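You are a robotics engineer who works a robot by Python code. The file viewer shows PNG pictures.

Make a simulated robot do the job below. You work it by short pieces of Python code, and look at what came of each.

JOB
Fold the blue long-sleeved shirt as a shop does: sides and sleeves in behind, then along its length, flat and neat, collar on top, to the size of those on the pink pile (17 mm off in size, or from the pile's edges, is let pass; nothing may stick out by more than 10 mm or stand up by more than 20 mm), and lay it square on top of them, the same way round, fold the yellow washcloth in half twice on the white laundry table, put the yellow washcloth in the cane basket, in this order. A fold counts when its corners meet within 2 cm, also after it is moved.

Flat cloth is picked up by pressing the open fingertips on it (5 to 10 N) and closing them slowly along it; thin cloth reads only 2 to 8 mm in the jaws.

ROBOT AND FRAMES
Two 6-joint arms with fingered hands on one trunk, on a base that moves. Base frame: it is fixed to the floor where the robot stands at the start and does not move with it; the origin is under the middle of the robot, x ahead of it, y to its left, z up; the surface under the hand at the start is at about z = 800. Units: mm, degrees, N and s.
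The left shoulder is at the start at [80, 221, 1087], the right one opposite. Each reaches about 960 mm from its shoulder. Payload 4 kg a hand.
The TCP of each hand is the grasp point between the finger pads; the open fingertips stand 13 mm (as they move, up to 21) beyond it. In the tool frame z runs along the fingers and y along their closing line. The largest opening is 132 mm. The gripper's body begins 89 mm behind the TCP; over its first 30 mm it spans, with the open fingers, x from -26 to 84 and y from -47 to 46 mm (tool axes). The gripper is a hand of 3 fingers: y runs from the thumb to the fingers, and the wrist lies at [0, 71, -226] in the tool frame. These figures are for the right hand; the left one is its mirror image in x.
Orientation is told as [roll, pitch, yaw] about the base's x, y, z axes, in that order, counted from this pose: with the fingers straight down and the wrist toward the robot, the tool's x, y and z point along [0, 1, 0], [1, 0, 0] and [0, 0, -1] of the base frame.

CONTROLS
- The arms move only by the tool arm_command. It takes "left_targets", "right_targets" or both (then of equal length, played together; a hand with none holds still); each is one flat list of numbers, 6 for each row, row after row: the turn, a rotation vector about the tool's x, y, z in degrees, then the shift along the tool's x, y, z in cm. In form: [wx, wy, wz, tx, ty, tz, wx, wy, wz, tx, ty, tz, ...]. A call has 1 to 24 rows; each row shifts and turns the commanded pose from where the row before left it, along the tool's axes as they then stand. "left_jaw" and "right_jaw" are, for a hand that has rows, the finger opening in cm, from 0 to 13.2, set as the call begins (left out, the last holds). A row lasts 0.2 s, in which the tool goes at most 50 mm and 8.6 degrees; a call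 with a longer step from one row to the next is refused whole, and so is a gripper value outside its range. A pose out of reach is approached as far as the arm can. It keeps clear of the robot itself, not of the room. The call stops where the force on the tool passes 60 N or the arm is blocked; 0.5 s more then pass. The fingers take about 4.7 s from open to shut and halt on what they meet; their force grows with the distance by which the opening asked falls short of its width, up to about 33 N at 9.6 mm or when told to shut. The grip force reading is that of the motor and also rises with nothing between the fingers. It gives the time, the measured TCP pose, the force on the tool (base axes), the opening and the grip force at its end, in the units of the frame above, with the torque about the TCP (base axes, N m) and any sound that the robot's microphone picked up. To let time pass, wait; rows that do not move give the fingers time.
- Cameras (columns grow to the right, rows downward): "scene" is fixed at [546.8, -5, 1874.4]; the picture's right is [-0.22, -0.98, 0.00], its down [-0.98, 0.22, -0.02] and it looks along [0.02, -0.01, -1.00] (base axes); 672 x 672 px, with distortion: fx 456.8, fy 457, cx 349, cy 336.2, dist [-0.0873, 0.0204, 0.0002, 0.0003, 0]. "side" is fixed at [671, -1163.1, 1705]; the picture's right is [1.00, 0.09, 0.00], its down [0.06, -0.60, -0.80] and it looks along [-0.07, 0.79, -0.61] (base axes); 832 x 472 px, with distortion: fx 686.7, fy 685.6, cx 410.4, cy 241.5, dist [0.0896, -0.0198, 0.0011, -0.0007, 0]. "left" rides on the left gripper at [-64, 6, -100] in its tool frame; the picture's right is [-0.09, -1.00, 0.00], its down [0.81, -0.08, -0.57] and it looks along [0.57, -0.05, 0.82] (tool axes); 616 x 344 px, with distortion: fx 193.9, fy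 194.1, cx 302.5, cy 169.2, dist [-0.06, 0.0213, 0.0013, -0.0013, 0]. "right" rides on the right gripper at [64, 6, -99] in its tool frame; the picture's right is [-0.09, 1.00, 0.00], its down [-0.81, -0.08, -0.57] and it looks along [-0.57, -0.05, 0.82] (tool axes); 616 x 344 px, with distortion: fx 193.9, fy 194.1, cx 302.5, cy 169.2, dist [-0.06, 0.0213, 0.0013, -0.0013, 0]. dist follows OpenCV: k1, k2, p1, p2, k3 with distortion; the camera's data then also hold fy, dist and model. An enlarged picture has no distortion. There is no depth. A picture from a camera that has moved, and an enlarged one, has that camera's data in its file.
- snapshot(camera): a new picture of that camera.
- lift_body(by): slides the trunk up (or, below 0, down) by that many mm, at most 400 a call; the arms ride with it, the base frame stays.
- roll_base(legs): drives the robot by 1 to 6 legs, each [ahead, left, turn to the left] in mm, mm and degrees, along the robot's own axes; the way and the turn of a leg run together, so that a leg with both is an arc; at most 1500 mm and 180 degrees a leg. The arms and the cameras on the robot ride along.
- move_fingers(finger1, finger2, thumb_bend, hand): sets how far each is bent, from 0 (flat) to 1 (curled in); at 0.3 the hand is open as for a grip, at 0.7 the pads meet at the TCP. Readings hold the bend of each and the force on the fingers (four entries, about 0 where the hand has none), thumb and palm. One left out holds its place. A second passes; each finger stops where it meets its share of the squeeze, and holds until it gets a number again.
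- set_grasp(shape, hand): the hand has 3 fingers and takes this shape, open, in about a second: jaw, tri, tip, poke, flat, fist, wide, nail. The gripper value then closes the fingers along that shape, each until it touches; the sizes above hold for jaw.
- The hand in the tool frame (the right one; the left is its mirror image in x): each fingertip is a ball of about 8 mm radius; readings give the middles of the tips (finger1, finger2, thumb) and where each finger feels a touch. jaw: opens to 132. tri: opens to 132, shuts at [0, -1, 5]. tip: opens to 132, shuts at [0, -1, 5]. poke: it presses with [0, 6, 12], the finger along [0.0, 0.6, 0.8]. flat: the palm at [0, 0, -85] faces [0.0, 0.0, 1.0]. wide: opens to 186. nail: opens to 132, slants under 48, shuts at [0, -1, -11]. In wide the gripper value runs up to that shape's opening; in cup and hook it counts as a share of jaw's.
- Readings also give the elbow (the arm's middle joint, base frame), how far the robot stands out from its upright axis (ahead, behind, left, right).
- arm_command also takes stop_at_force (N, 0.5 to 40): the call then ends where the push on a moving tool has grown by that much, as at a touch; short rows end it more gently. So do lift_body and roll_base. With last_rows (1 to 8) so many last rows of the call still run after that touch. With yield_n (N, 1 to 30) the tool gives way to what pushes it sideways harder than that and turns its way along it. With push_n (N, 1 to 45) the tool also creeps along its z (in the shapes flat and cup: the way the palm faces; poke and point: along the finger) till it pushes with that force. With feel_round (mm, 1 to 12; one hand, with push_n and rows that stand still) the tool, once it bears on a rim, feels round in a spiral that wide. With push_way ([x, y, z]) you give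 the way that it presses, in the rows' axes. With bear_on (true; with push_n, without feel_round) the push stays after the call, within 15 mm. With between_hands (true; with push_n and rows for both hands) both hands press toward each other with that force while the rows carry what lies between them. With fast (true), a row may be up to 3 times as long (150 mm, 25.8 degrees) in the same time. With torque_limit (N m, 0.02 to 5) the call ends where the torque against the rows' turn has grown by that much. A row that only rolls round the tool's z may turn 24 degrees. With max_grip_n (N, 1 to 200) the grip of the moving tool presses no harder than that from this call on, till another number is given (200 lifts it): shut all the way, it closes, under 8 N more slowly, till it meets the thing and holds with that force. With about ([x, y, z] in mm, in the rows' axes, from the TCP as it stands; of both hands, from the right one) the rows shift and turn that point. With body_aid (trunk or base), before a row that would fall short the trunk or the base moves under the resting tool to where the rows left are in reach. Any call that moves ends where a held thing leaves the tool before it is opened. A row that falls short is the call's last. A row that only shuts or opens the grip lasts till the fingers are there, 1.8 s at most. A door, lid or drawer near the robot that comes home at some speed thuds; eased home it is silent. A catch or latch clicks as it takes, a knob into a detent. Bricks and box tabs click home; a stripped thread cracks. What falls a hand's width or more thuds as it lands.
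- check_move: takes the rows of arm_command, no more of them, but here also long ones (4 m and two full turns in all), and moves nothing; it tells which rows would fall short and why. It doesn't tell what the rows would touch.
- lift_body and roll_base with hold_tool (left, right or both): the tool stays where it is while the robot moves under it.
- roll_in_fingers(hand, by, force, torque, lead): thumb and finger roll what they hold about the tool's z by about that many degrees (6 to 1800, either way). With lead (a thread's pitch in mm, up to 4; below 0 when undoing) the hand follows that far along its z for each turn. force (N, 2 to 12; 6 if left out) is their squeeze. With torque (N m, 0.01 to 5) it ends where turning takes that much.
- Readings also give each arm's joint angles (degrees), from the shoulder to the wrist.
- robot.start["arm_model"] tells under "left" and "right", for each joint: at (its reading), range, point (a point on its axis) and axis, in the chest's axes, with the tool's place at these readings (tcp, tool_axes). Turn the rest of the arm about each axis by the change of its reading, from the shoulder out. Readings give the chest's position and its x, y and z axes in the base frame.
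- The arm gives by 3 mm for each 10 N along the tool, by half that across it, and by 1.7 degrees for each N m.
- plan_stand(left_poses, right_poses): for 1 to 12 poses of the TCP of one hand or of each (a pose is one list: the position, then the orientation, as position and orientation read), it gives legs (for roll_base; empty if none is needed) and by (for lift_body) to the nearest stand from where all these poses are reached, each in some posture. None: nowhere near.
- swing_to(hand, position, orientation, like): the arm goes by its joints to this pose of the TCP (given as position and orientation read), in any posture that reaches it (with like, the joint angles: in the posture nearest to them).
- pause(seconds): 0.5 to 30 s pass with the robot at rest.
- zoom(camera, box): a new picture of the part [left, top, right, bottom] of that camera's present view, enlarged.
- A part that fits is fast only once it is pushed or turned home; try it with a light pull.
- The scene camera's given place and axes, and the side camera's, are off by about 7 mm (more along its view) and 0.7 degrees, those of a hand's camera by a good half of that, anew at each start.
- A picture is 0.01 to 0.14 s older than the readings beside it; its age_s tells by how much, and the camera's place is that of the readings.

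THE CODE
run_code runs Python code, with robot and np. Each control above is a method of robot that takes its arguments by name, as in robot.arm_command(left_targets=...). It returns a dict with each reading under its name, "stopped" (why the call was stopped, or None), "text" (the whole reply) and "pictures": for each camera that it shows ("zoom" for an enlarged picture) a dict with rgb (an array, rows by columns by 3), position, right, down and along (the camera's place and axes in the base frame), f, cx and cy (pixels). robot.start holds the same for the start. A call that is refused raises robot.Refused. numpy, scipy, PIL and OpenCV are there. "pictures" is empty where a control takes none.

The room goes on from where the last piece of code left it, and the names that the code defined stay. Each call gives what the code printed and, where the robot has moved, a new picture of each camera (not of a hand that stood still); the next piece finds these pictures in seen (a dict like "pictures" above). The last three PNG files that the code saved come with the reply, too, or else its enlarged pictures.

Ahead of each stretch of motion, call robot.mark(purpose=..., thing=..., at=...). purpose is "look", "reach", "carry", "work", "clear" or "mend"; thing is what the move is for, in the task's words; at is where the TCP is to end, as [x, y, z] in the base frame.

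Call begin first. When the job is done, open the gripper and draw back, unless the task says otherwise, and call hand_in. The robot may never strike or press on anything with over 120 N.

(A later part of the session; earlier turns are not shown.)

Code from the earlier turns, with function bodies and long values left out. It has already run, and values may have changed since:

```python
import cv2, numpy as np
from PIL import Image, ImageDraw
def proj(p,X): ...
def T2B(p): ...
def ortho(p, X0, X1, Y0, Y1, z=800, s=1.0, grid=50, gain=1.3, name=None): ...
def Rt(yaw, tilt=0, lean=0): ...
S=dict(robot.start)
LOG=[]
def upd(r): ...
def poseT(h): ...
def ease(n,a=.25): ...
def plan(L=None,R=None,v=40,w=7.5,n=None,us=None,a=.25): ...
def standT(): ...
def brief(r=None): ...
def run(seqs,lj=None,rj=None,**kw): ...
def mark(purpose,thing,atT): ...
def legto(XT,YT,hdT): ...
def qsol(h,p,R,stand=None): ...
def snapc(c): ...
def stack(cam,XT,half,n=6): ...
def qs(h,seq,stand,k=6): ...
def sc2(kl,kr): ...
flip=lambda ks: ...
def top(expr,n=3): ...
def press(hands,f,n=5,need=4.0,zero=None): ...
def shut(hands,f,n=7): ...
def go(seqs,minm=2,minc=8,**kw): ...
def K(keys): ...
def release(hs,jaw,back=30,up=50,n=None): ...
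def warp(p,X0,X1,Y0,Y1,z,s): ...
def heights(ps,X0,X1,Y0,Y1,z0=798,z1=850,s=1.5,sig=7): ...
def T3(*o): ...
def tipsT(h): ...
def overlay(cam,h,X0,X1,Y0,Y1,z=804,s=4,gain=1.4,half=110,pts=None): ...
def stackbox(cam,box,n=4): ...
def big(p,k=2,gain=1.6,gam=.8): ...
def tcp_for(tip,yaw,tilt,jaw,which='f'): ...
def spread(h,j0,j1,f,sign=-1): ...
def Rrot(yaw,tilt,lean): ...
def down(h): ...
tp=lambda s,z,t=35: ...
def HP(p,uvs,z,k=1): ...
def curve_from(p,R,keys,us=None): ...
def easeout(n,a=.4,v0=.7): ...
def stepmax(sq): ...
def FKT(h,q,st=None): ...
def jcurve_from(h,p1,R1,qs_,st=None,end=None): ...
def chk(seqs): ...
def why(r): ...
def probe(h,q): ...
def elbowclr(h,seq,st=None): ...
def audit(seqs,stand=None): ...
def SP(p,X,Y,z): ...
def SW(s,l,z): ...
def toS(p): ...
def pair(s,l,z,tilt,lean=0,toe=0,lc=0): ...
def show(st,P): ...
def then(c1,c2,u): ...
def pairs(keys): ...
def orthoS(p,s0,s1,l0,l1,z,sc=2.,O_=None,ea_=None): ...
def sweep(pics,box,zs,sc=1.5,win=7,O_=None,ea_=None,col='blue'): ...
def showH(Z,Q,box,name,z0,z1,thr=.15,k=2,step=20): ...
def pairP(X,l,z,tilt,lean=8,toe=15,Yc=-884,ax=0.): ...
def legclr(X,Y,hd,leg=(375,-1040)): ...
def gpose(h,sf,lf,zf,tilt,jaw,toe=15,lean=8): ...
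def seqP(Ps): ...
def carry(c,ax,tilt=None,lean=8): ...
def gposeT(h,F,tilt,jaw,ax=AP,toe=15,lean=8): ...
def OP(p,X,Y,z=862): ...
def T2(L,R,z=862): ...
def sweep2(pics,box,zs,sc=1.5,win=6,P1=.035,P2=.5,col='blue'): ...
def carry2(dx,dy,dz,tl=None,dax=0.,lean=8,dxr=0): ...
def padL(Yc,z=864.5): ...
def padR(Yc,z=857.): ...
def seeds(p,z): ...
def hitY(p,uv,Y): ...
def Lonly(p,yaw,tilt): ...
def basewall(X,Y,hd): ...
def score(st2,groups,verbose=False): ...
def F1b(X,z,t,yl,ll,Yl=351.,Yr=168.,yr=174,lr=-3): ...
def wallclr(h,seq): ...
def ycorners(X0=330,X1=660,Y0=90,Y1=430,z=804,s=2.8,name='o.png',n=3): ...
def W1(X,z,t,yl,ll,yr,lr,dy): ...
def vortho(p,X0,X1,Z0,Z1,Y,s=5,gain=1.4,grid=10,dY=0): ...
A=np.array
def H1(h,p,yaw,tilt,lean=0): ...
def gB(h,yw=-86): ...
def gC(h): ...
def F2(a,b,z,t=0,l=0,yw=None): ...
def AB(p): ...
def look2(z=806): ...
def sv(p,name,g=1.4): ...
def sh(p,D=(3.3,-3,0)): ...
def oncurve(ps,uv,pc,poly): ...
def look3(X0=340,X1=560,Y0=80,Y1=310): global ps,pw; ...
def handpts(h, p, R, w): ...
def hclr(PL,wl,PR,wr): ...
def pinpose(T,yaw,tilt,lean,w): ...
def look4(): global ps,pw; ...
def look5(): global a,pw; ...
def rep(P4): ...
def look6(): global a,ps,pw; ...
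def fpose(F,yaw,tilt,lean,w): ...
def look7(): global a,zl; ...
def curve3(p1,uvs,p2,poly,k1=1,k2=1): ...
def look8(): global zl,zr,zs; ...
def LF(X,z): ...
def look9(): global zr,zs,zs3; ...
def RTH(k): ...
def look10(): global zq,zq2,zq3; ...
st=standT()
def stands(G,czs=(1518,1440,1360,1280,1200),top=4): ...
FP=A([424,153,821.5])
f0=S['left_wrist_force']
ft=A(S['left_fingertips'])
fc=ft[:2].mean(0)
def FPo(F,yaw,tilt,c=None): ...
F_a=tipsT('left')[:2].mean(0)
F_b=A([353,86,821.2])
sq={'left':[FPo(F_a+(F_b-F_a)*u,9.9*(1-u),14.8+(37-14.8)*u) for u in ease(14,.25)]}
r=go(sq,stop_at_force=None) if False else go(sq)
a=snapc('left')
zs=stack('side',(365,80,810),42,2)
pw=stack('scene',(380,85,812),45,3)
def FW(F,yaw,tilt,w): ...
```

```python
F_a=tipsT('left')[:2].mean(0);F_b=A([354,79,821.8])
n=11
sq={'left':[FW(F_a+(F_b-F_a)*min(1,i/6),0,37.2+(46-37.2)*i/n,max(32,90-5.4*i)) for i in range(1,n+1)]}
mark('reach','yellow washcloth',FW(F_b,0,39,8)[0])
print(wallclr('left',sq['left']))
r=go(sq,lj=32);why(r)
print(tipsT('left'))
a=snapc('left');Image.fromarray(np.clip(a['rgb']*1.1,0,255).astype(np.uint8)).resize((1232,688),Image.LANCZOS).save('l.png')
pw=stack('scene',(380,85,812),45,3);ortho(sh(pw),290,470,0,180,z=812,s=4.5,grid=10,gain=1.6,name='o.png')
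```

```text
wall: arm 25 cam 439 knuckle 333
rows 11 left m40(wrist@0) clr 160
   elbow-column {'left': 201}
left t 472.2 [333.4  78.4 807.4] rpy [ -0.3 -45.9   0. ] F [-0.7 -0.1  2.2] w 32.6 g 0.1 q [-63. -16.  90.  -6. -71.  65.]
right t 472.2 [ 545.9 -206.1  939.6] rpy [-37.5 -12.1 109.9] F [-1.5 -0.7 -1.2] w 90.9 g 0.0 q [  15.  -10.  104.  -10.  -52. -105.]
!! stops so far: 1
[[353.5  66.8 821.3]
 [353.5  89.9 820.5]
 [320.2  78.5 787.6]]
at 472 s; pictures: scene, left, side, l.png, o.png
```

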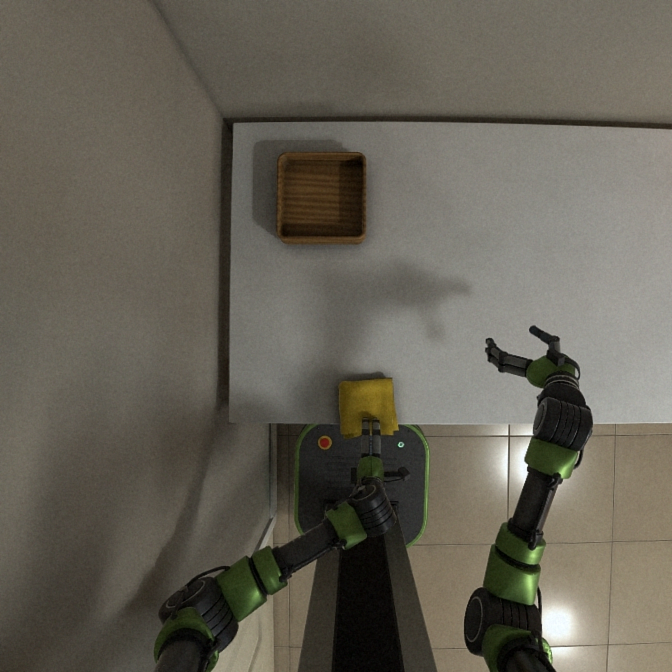

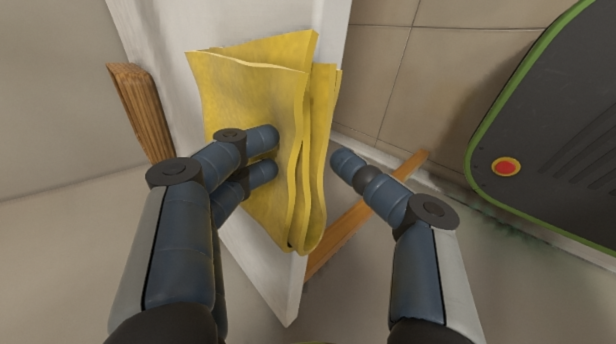

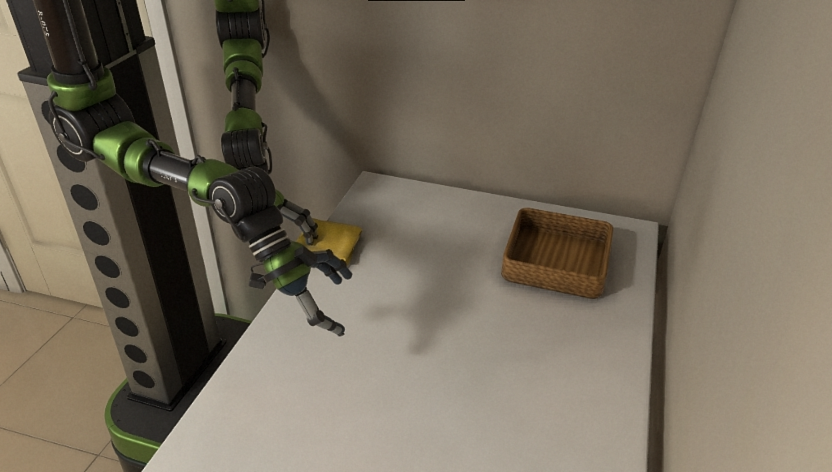

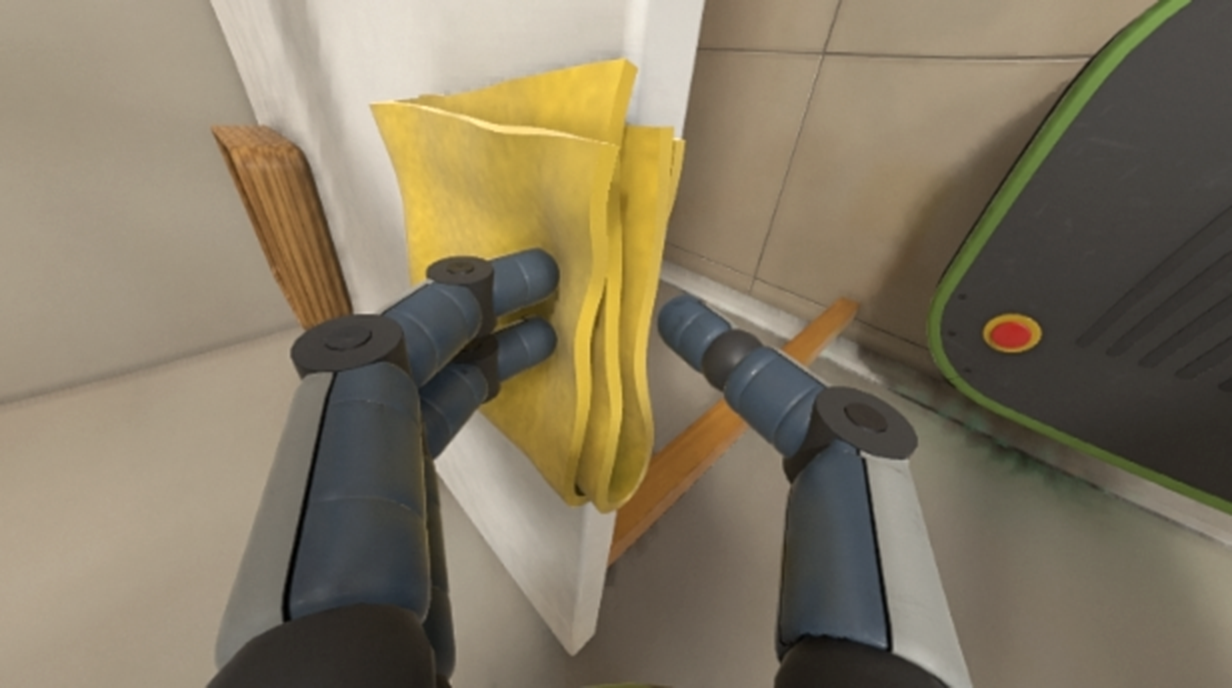

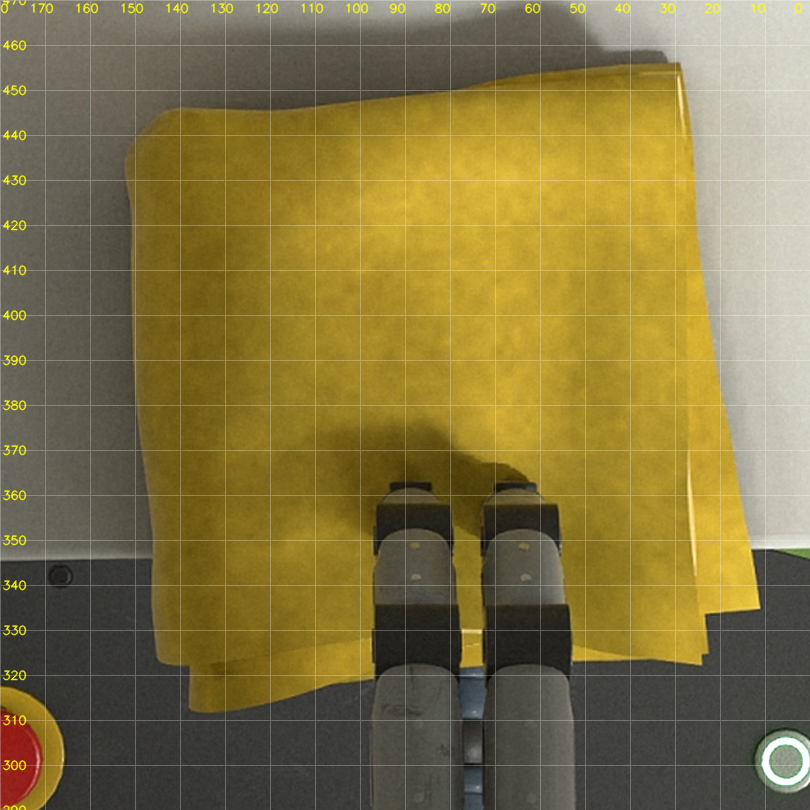

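```python
F_b=A([353,78.4,821.6])
sq={'left':[FW(F_b+[0,0,dz],0,t,w) for t,w,dz in((46,27,0),(46,22,0),(45,17,0),(43.5,12,.3),(42,9,.6),(41,8,1),(41,8,1),(41,8,1))]}
mark('reach','yellow washcloth',sq['left'][-1][0])
r=go(sq,lj=0,max_grip_n=8);why(r)
print(tipsT('left'),S['left_fingertips'])
def lookH():
    global a,pw
    a=snapc('left');Image.fromarray(np.clip(a['rgb']*1.1,0,255).astype(np.uint8)).resize((1232,688),Image.LANCZOS).save('l.png')
    pw=stack('scene',(380,85,812),45,3);ortho(sh(pw),290,470,0,180,z=812,s=4.5,grid=10,gain=1.6,name='o.png')
lookH()
```

```text
rows 8 left m38(wrist@5) clr 157
   elbow-column {'left': 196}
left t 474.5 [340.7  77.9 818.6] rpy [ -0.1 -40.9   0. ] F [0.7 0.3 2.5] w 1.3 g 6.0 q [-58. -15.  93.  -1. -77.  58.]
right t 474.5 [ 546.  -206.2  939.5] rpy [-37.5 -12.1 109.9] F [-1.6 -0.8 -1.3] w 90.9 g 0.0 q [  15.  -10.  104.  -10.  -52. -105.]
!! stops so far: 1
[[355.1  65.8 822.3]
 [355.8  88.8 822.3]
 [335.6  78.2 807.7]] [[-12.0, 13.3, 6.6], [11.0, 13.8, 7.1], [0.3, -11.0, 4.9]]
at 474 s; pictures: scene, left, side, l.png, o.png
```

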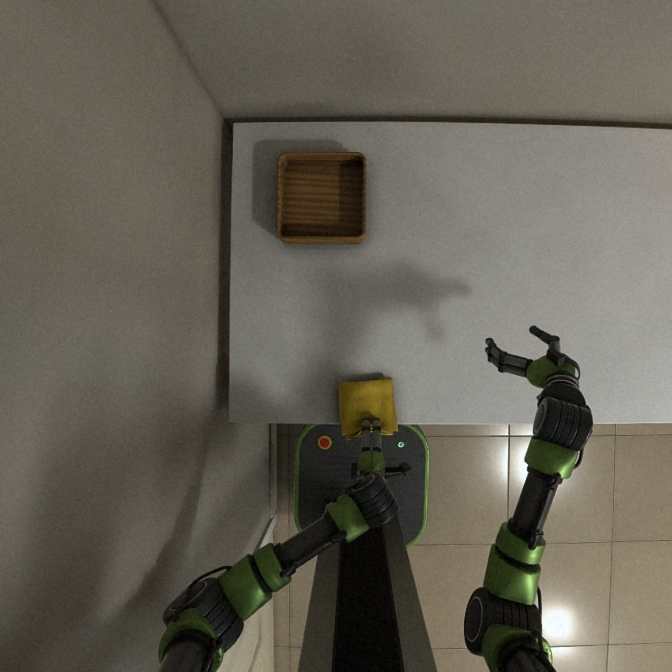

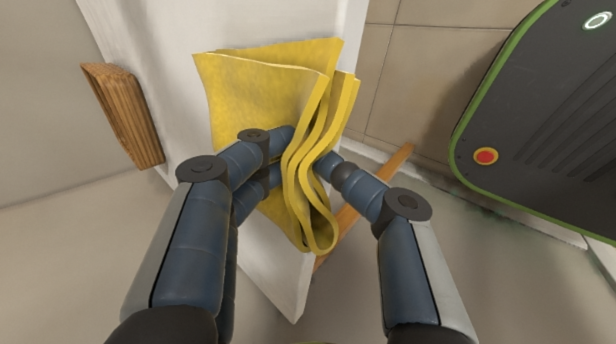

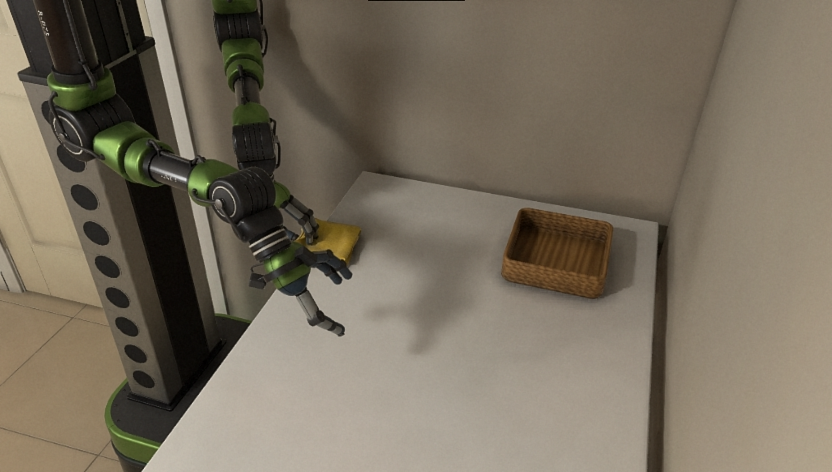

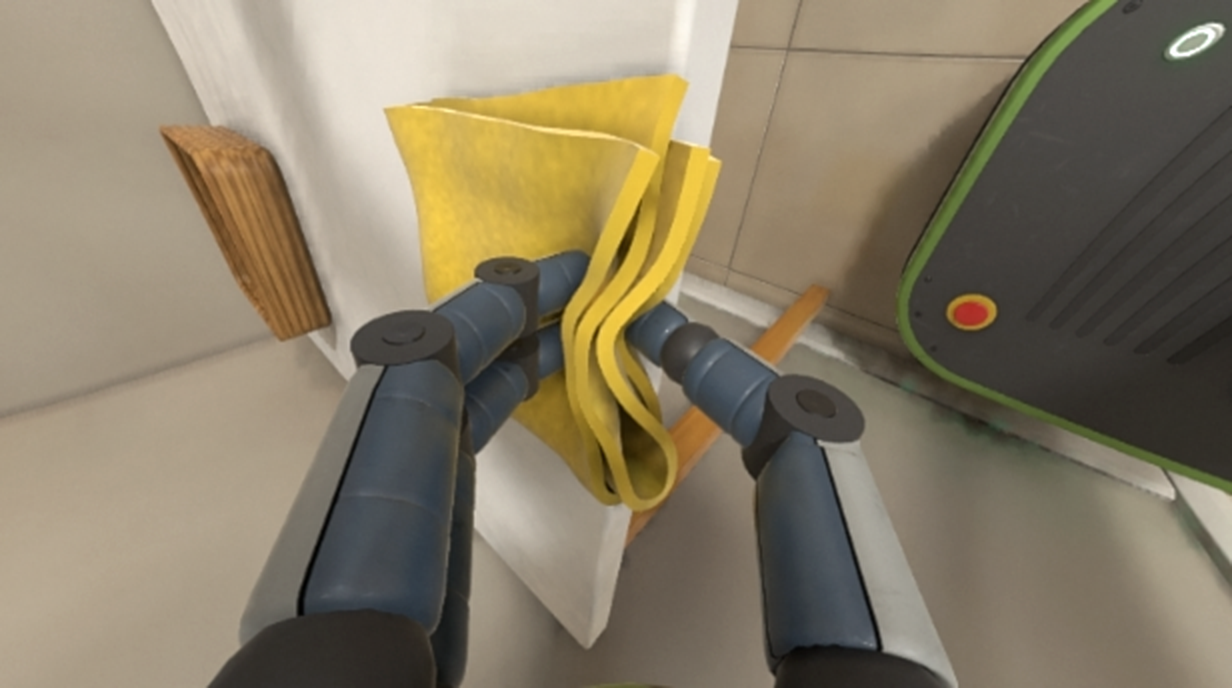

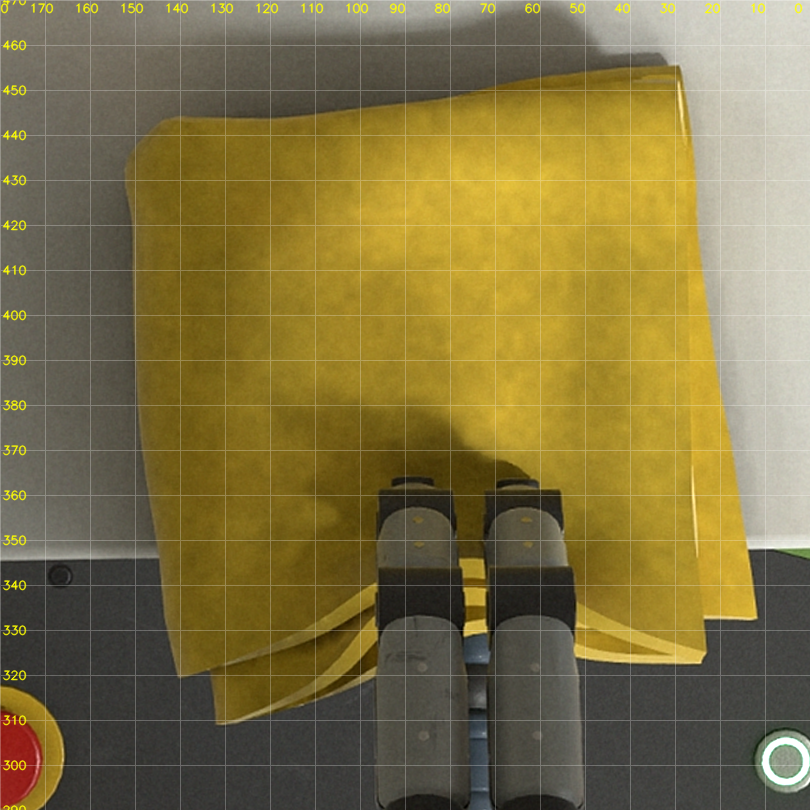

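```python
p,R=poseT('left')
Lk=[(p+[1,0,14],R),(A([362,86,880.]),Rt(0,43,0)),(A([420,125,950.]),Rt(0,46,0))]
sq=plan(L=Lk,v=18,w=4);print(wallclr('left',sq['left']))
mark('carry','yellow washcloth',[540,240,1000])
r=go(sq);why(r)
a=snapc('left');Image.fromarray(np.clip(a['rgb']*1.1,0,255).astype(np.uint8)).resize((1232,688),Image.LANCZOS).save('l.png')
zs=stack('side',(460,135,910),62,2);sv(zs,'zs.png',1.4)
pw=stack('scene',(460,135,915),50,2);ortho(sh(pw),380,560,40,220,z=915,s=4.5,grid=10,gain=1.6,name='o.png')
```

```text
wall: arm 25 cam 399 knuckle 293
rows 13 left m22(wrist@12) clr 152
   elbow-column {'left': 182}
left t 477.6 [420.1 125.1 949.9] rpy [ -0.  -46.3   0.3] F [ 0.3  0.1 -0.4] w 1.9 g 8.8 q [-42. -18. 115.  -4. -93.  42.]
right t 477.6 [ 546.1 -206.   939.4] rpy [-37.5 -12.1 109.9] F [-1.4 -0.5 -1.2] w 90.9 g 0.0 q [  15.  -10.  104.  -10.  -52. -105.]
!! stops so far: 1
at 479 s; pictures: scene, left, side, l.png, zs.png, o.png
```

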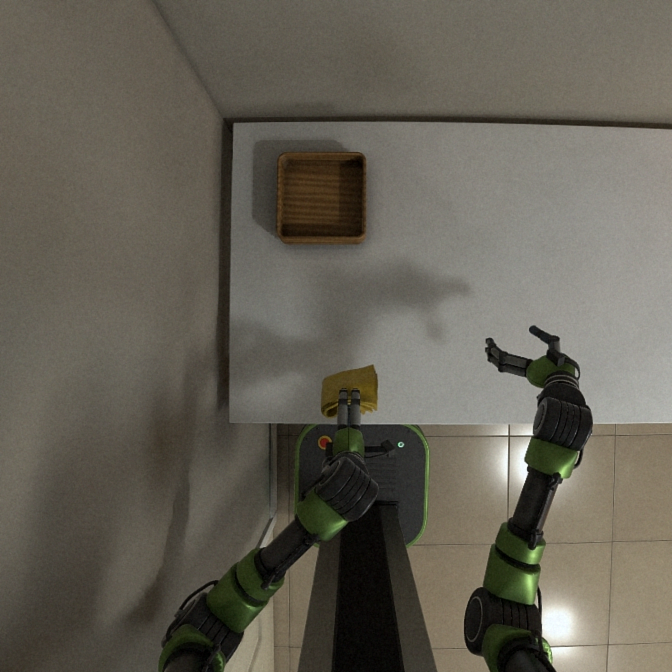

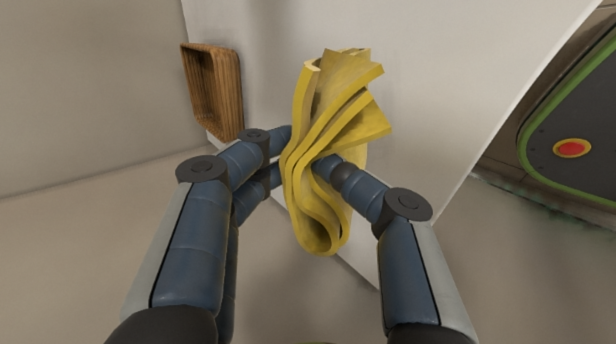

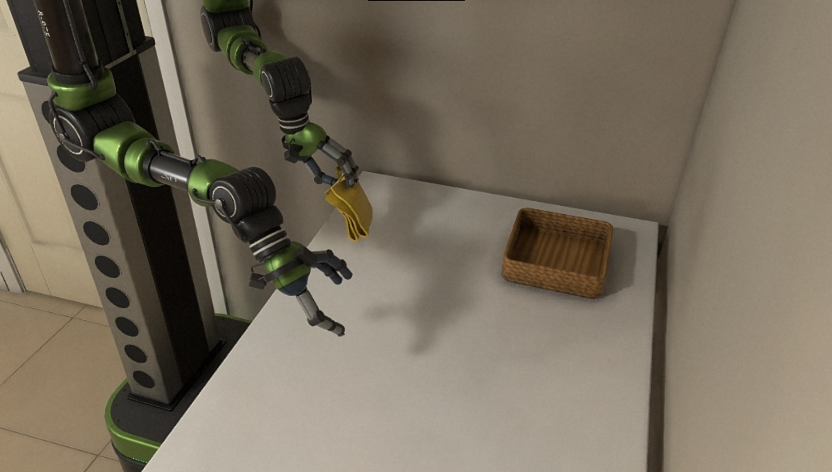

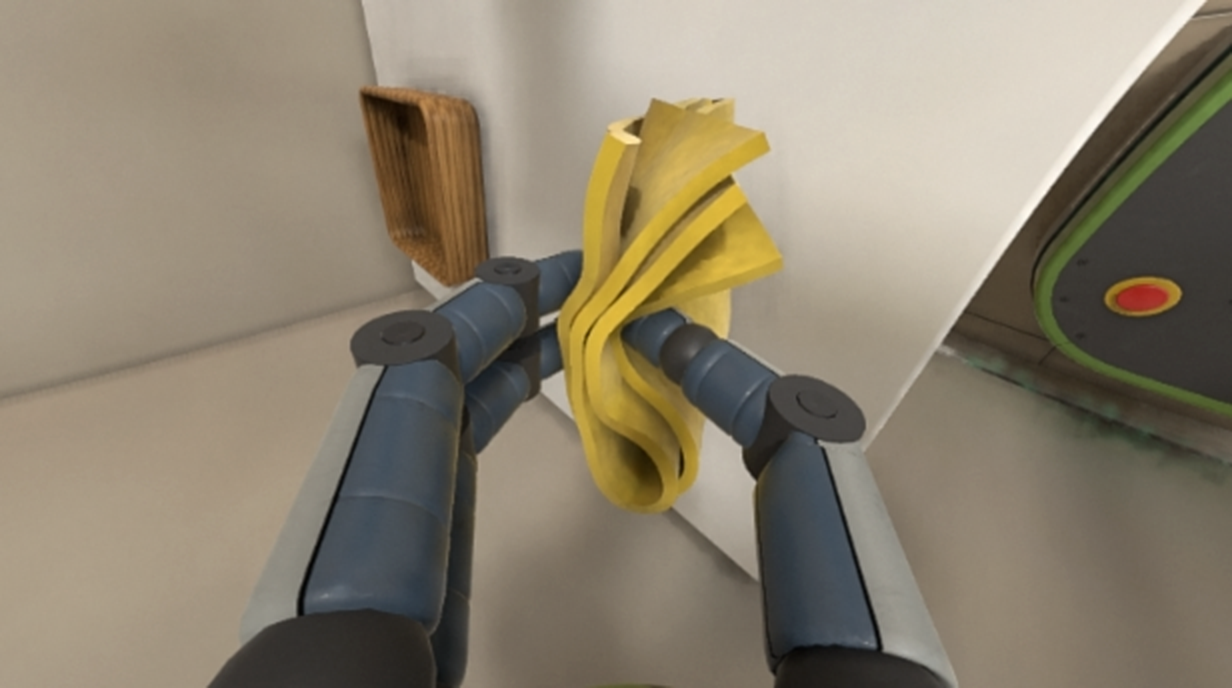

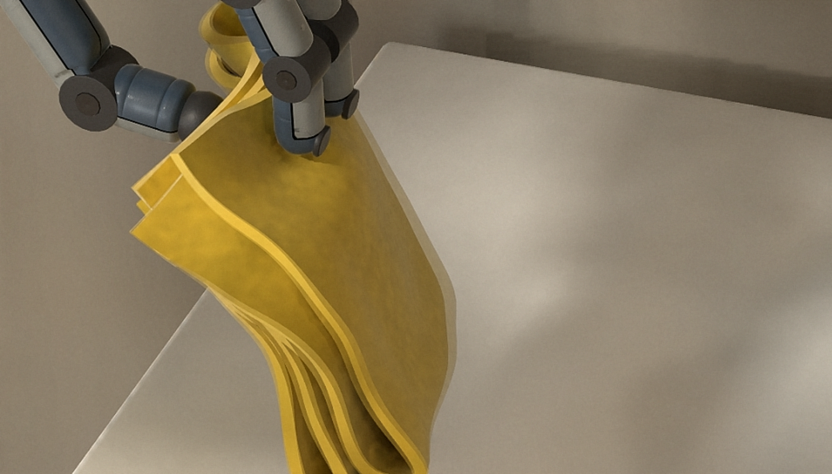

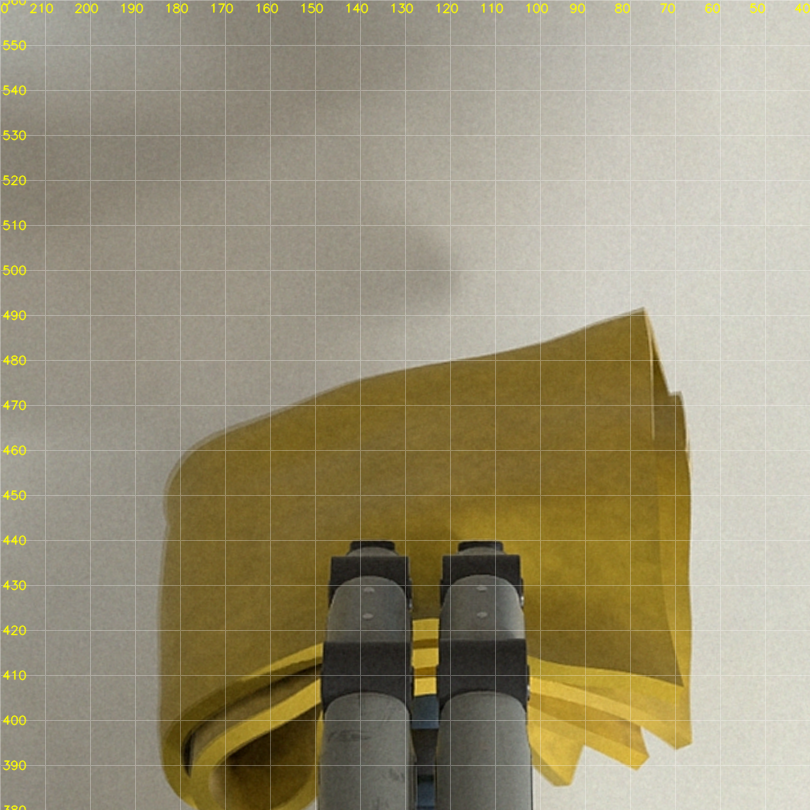

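```python
sq=plan(L=[(A([480,185,985.]),Rt(0,47,0)),(A([540,255,1000.]),Rt(0,47,0))],v=22,w=4);print(wallclr('left',sq['left']));qs('left',sq['left'],st,3)
print([round(legclr(26+(280-26)*u,83+(-80-83)*u,0,(375,361))) for u in np.linspace(0,1,9)])
mark('carry','yellow washcloth',[794,92,1000])
r=go(sq);why(r)
leg=legto(280,-80,-0.5);print(leg)
r=upd(robot.roll_base(legs=[leg]));LOG.append(r);brief(r);why(r)
st=standT();print(np.round(st,1))
a=snapc('left');Image.fromarray(np.clip(a['rgb']*1.1,0,255).astype(np.uint8)).resize((1232,688),Image.LANCZOS).save('l.png')
p,R=poseT('left')
zs=stack('side',tuple(p+[40,30,-70]),85,2);sv(zs,'zs.png',1.4)
pw=stack('scene',tuple(p+[20,0,-20]),50,2);ortho(sh(pw),p[0]-70,p[0]+90,p[1]-80,p[1]+80,z=p[2],s=4.5,grid=10,gain=1.6,name='o.png')
print(tipsT('left'))
```

```text
wall: arm 35 cam 269 knuckle 163
    [-41, -17, 115, -4, -93, 41]    [-32, -16, 118, -4, -96, 32]    [-20, -14, 118, -2, -98, 20]    [-10, -10, 116, -1, -100, 11]
[71, 57, 50, 50, 57, 70, 88, 109, 129]
rows 12 left m15(wrist@11) clr 209
   elbow-column {'left': 160}
left t 481.5 [540.  254.6 999.9] rpy [ -0.1 -46.6  -0.2] F [-0.2 -0.3 -0.6] w 1.9 g 7.9 q [  -8.   -8.  116.   -1. -101.    8.]
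right t 481.5 [ 546.  -206.   939.5] rpy [-37.5 -12.1 109.9] F [-1.2 -0.8 -1.4] w 90.9 g 0.1 q [  15.  -10.  105.  -10.  -52. -105.]
!! stops so far: 1
[256.6580780173928, -161.29612524669525, -0.1999999999999993]
left t 484.4 [ 796.2   85.6 1000.3] rpy [  0.3 -46.9  -0.9] F [ 0.5 -0.5 -0.3] w 1.9 g 7.5 q [  -8.   -8.  116.   -1. -100.    8.]
right t 484.4 [ 798.6 -375.4  940. ] rpy [-37.5 -12.  109.5] F [-1.3 -1.2 -0.8] w 90.9 g 0.0 q [  15.  -10.  105.  -10.  -52. -105.]
!! stops so far: 1
[ 280.9  -82.    -0.9 1518.1]
[[ 809.2   73.1 1003.7]
 [ 809.9   97.7 1004.3]
 [ 792.4   85.3  990.7]]
at 485 s; pictures: scene, right, left, side, l.png, zs.png, o.png
```

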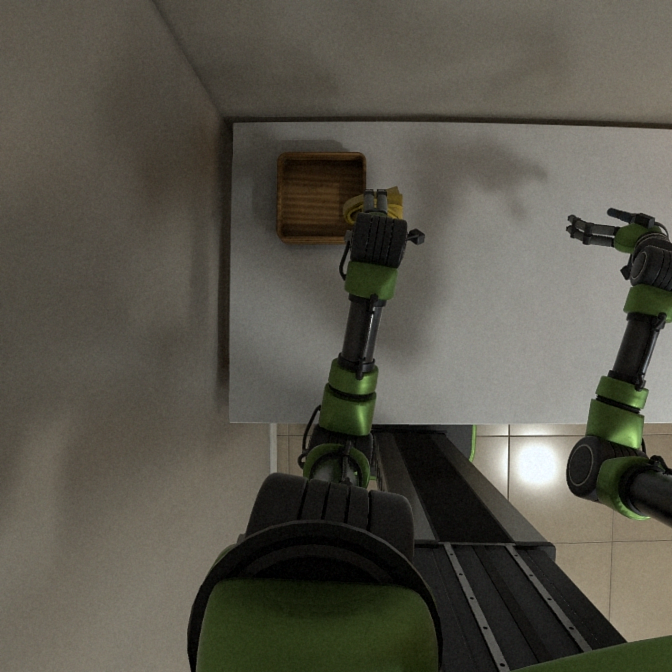

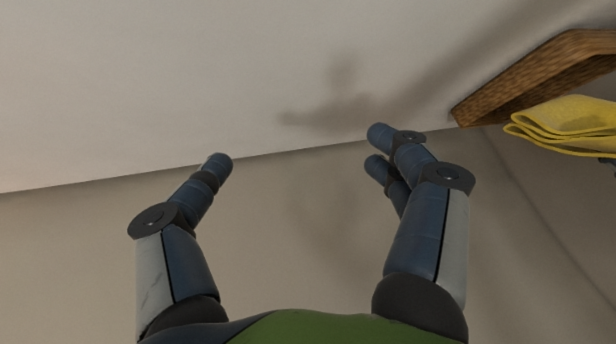

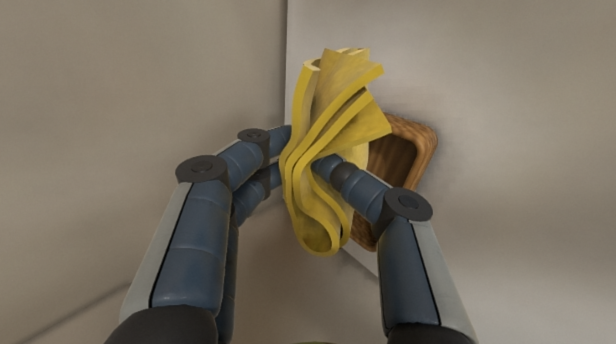

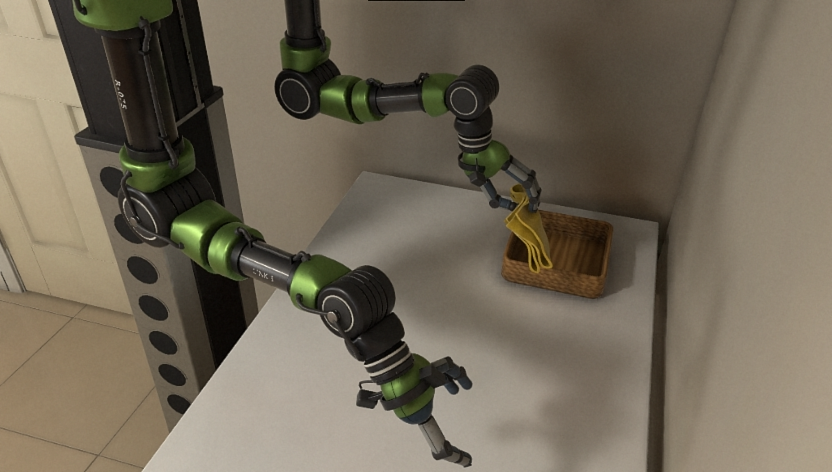

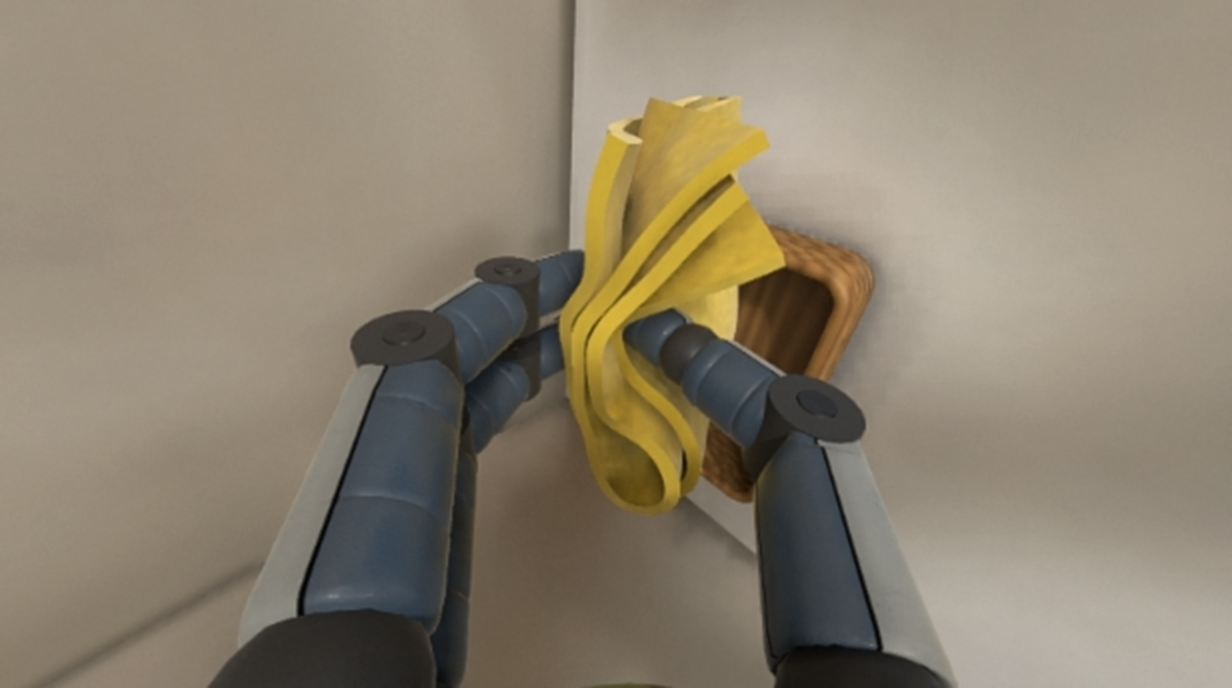

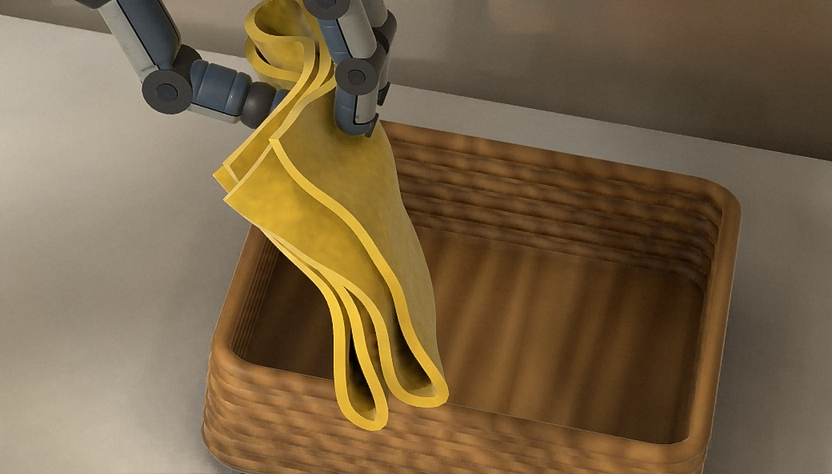

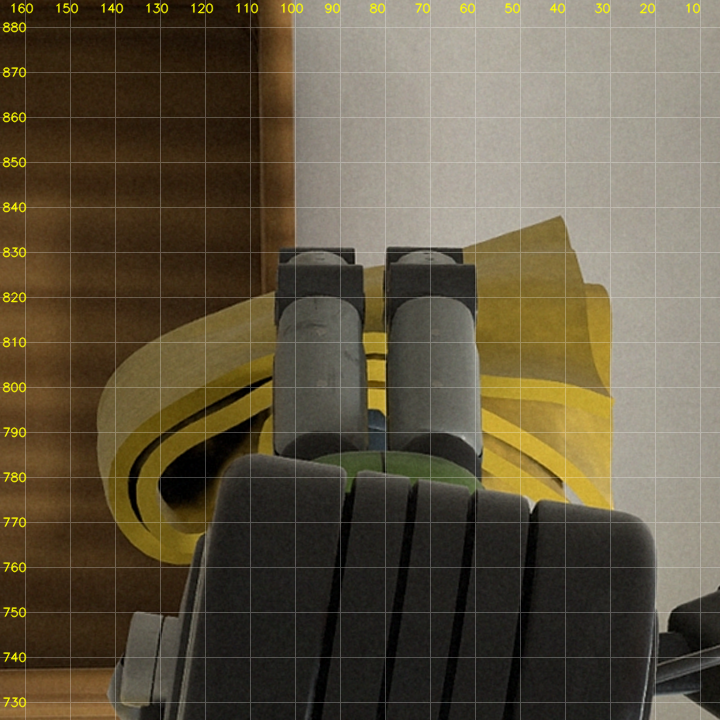

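```python
a=stack('left',(800,170,860),120,3)
ortho(a,730,880,70,310,z=858,s=4,grid=10,gain=1.8,name='o.png')
zs=stack('side',(825,100,940),85,2)
im=np.clip(zs['rgb']*1.4,0,255).astype(np.uint8).copy()
import cv2
for t in tipsT('left'):
    u=proj(sh(zs),T2B(t)[None])[0];cv2.circle(im,(int(u[0]),int(u[1])),23,(255,0,0),1)
for c in [(769,105,861),(953,105,861),(953,289,861),(769,289,861),(953,289,805),(769,289,805)]:
    u=proj(sh(zs),T2B(c)[None])[0];cv2.circle(im,(int(u[0]),int(u[1])),3,(0,255,0),1)
Image.fromarray(im).save('zs.png')
zr=stack('right',(830,70,920),100,2);Image.fromarray(np.clip(zr['rgb']*1.4,0,255).astype(np.uint8)).resize((1232,692),Image.LANCZOS).save('zr.png')
```

```text
at 485 s; pictures: o.png, zs.png, zr.png
```

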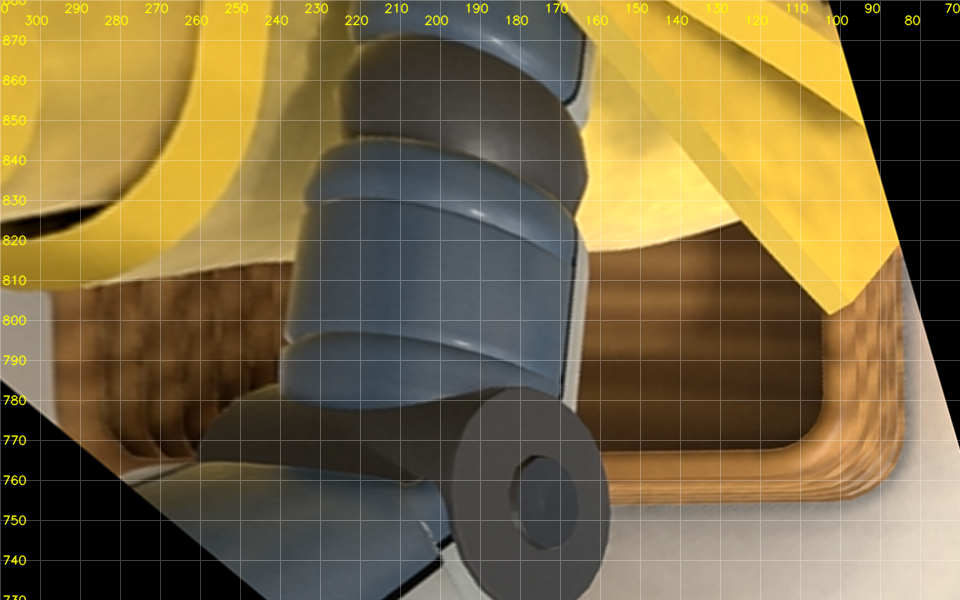

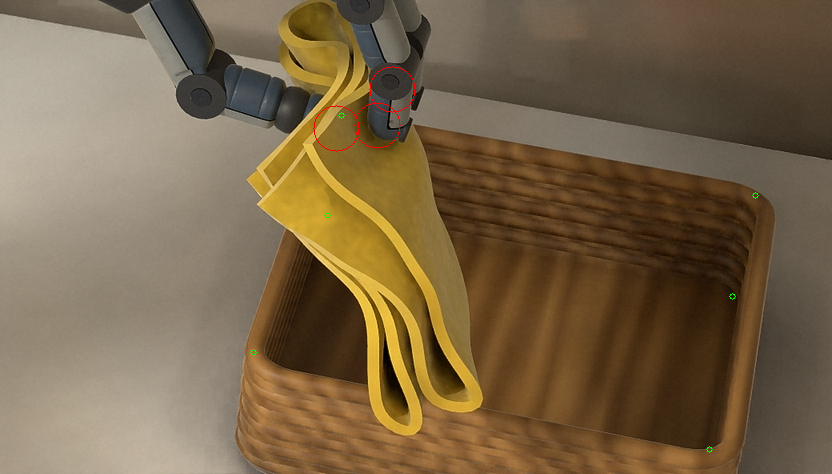

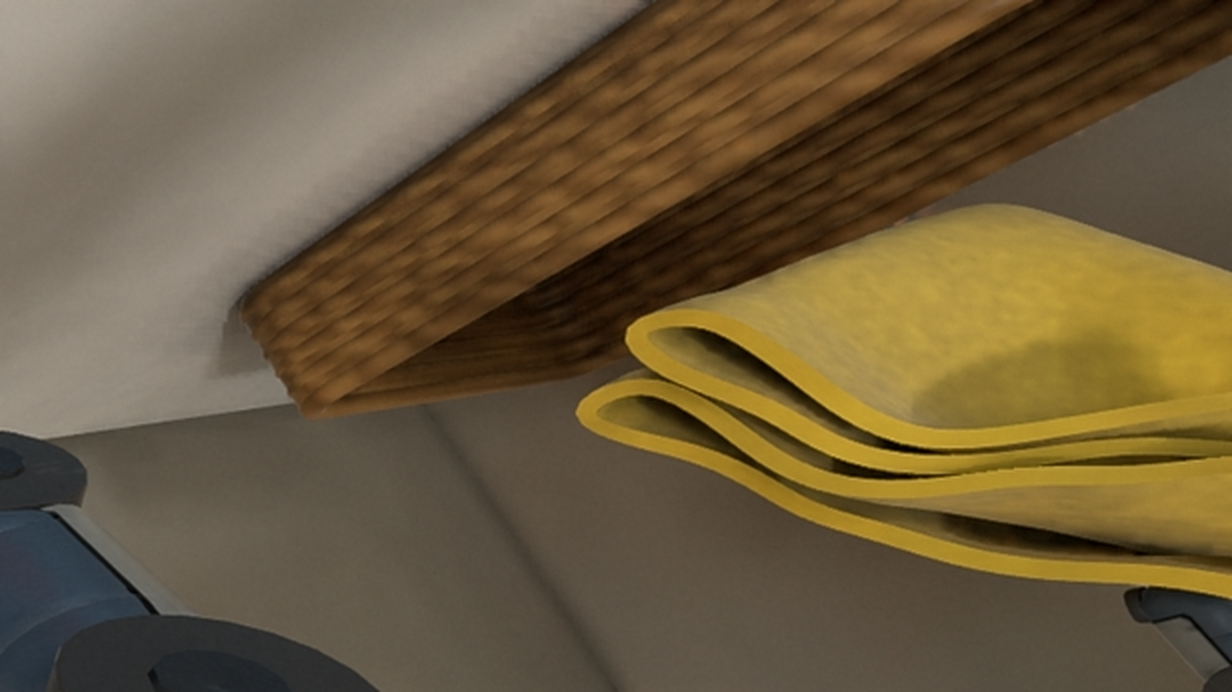

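```python
def bclr(P,w):
    c,rr=handpts('left',*P,w)
    p,R=P;ex=[p+R@A([x,y,z]) for x in(-40,0,26) for y in(-47,46) for z in(-89,-119)]
    c=np.vstack([c,ex]);rr=np.r_[rr,np.zeros(len(ex))]
    boxes=[((757,94,800),(767,298,862)),((952,94,800),(962,298,862)),((757,94,800),(962,104,862)),((757,288,800),(962,298,862)),((757,94,790),(962,298,806))]
    d=np.array([np.linalg.norm(np.maximum(np.maximum(A(lo)-c,c-A(hi)),0),axis=1)-rr for lo,hi in boxes]);i=np.unravel_index(d.argmin(),d.shape)
    return round(float(d.min()),1),int(i[0]),int(i[1])
Lk=[(A([822,165,995.]),Rt(-2,52,0)),(A([843,192,965.]),Rt(-3,56,0)),(A([848,192,920.]),Rt(-3,57,0))]
sq=plan(L=Lk,v=16,w=4);qs('left',sq['left'],st,3);print([bclr(P,6) for P in sq['left'][::3]])
for P,w in[((A([849,192,895.]),Rt(-3,55,0)),6),((A([850,192,878.]),Rt(-3,48,0)),6),((A([851,192,862.]),Rt(-3,40,0)),6),((A([851,192,850.]),Rt(-3,30,0)),6),((A([849,192,845.]),Rt(-3,22,0)),24),((A([846,192,840.]),Rt(-3,12,0)),24)]:
    print(bclr(P,w),qsol('left',*P).round())
mark('carry','yellow washcloth',[851,192,858])
r=go(sq);why(r)
def lookB():
    global a,zs,pw
    a=snapc('left');Image.fromarray(np.clip(a['rgb']*1.3,0,255).astype(np.uint8)).resize((1232,688),Image.LANCZOS).save('l.png')
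    zs=stack('side',(865,192,860),72,2);sv(zs,'zs.png',1.6)
    pw=stack('scene',(865,196,830),52,3);ortho(sh(pw),770,990,90,310,z=815,s=3.8,grid=10,gain=1.9,name='o.png')
lookB()
```

```text
[-8, -8, 115, -1, -100, 8]    [-3, -9, 115, -1, -98, 3]    [4, -8, 113, 1, -94, -5]    [10, -7, 108, 3, -88, -11]    [11, -6, 101, 4, -79, -14]    [11, -6, 96, 4, -74, -14]
[(117.4, 2, 1), (116.1, 0, 1), (111.1, 0, 2), (94.6, 0, 2), (60.9, 0, 2), (38.0, 0, 2)]
(20.1, 0, 2) [ 11.  -4.  91.   4. -72. -14.]
(15.5, 0, 2) [ 10.  -1.  87.   2. -78. -13.]
(13.0, 0, 3) [  9.   4.  81.  -0. -85. -11.]
(15.6, 0, 2) [  8.  10.  73.  -2. -93. -10.]
(11.5, 0, 2) [  8.  16.  66.  -3. -99. -10.]
(12.2, 0, 2) [   7.   23.   53.   -4. -105.   -9.]
rows 17 left m15(wrist@0) clr 329
   elbow-column {'left': 166}
left t 488.6 [848.7 192.6 919.4] rpy [  0.3 -57.   -3.1] F [ 0.4 -0.6  0.1] w 1.9 g 8.3 q [ 11.  -6.  96.   4. -73. -14.]
right t 488.6 [ 799.3 -375.3  939.5] rpy [-37.5 -12.1 109.5] F [-1.1 -1.2 -0.5] w 90.9 g 0.1 q [  15.  -10.  105.  -10.  -52. -105.]
!! stops so far: 1
at 489 s; pictures: scene, left, side, l.png, zs.png, o.png
```

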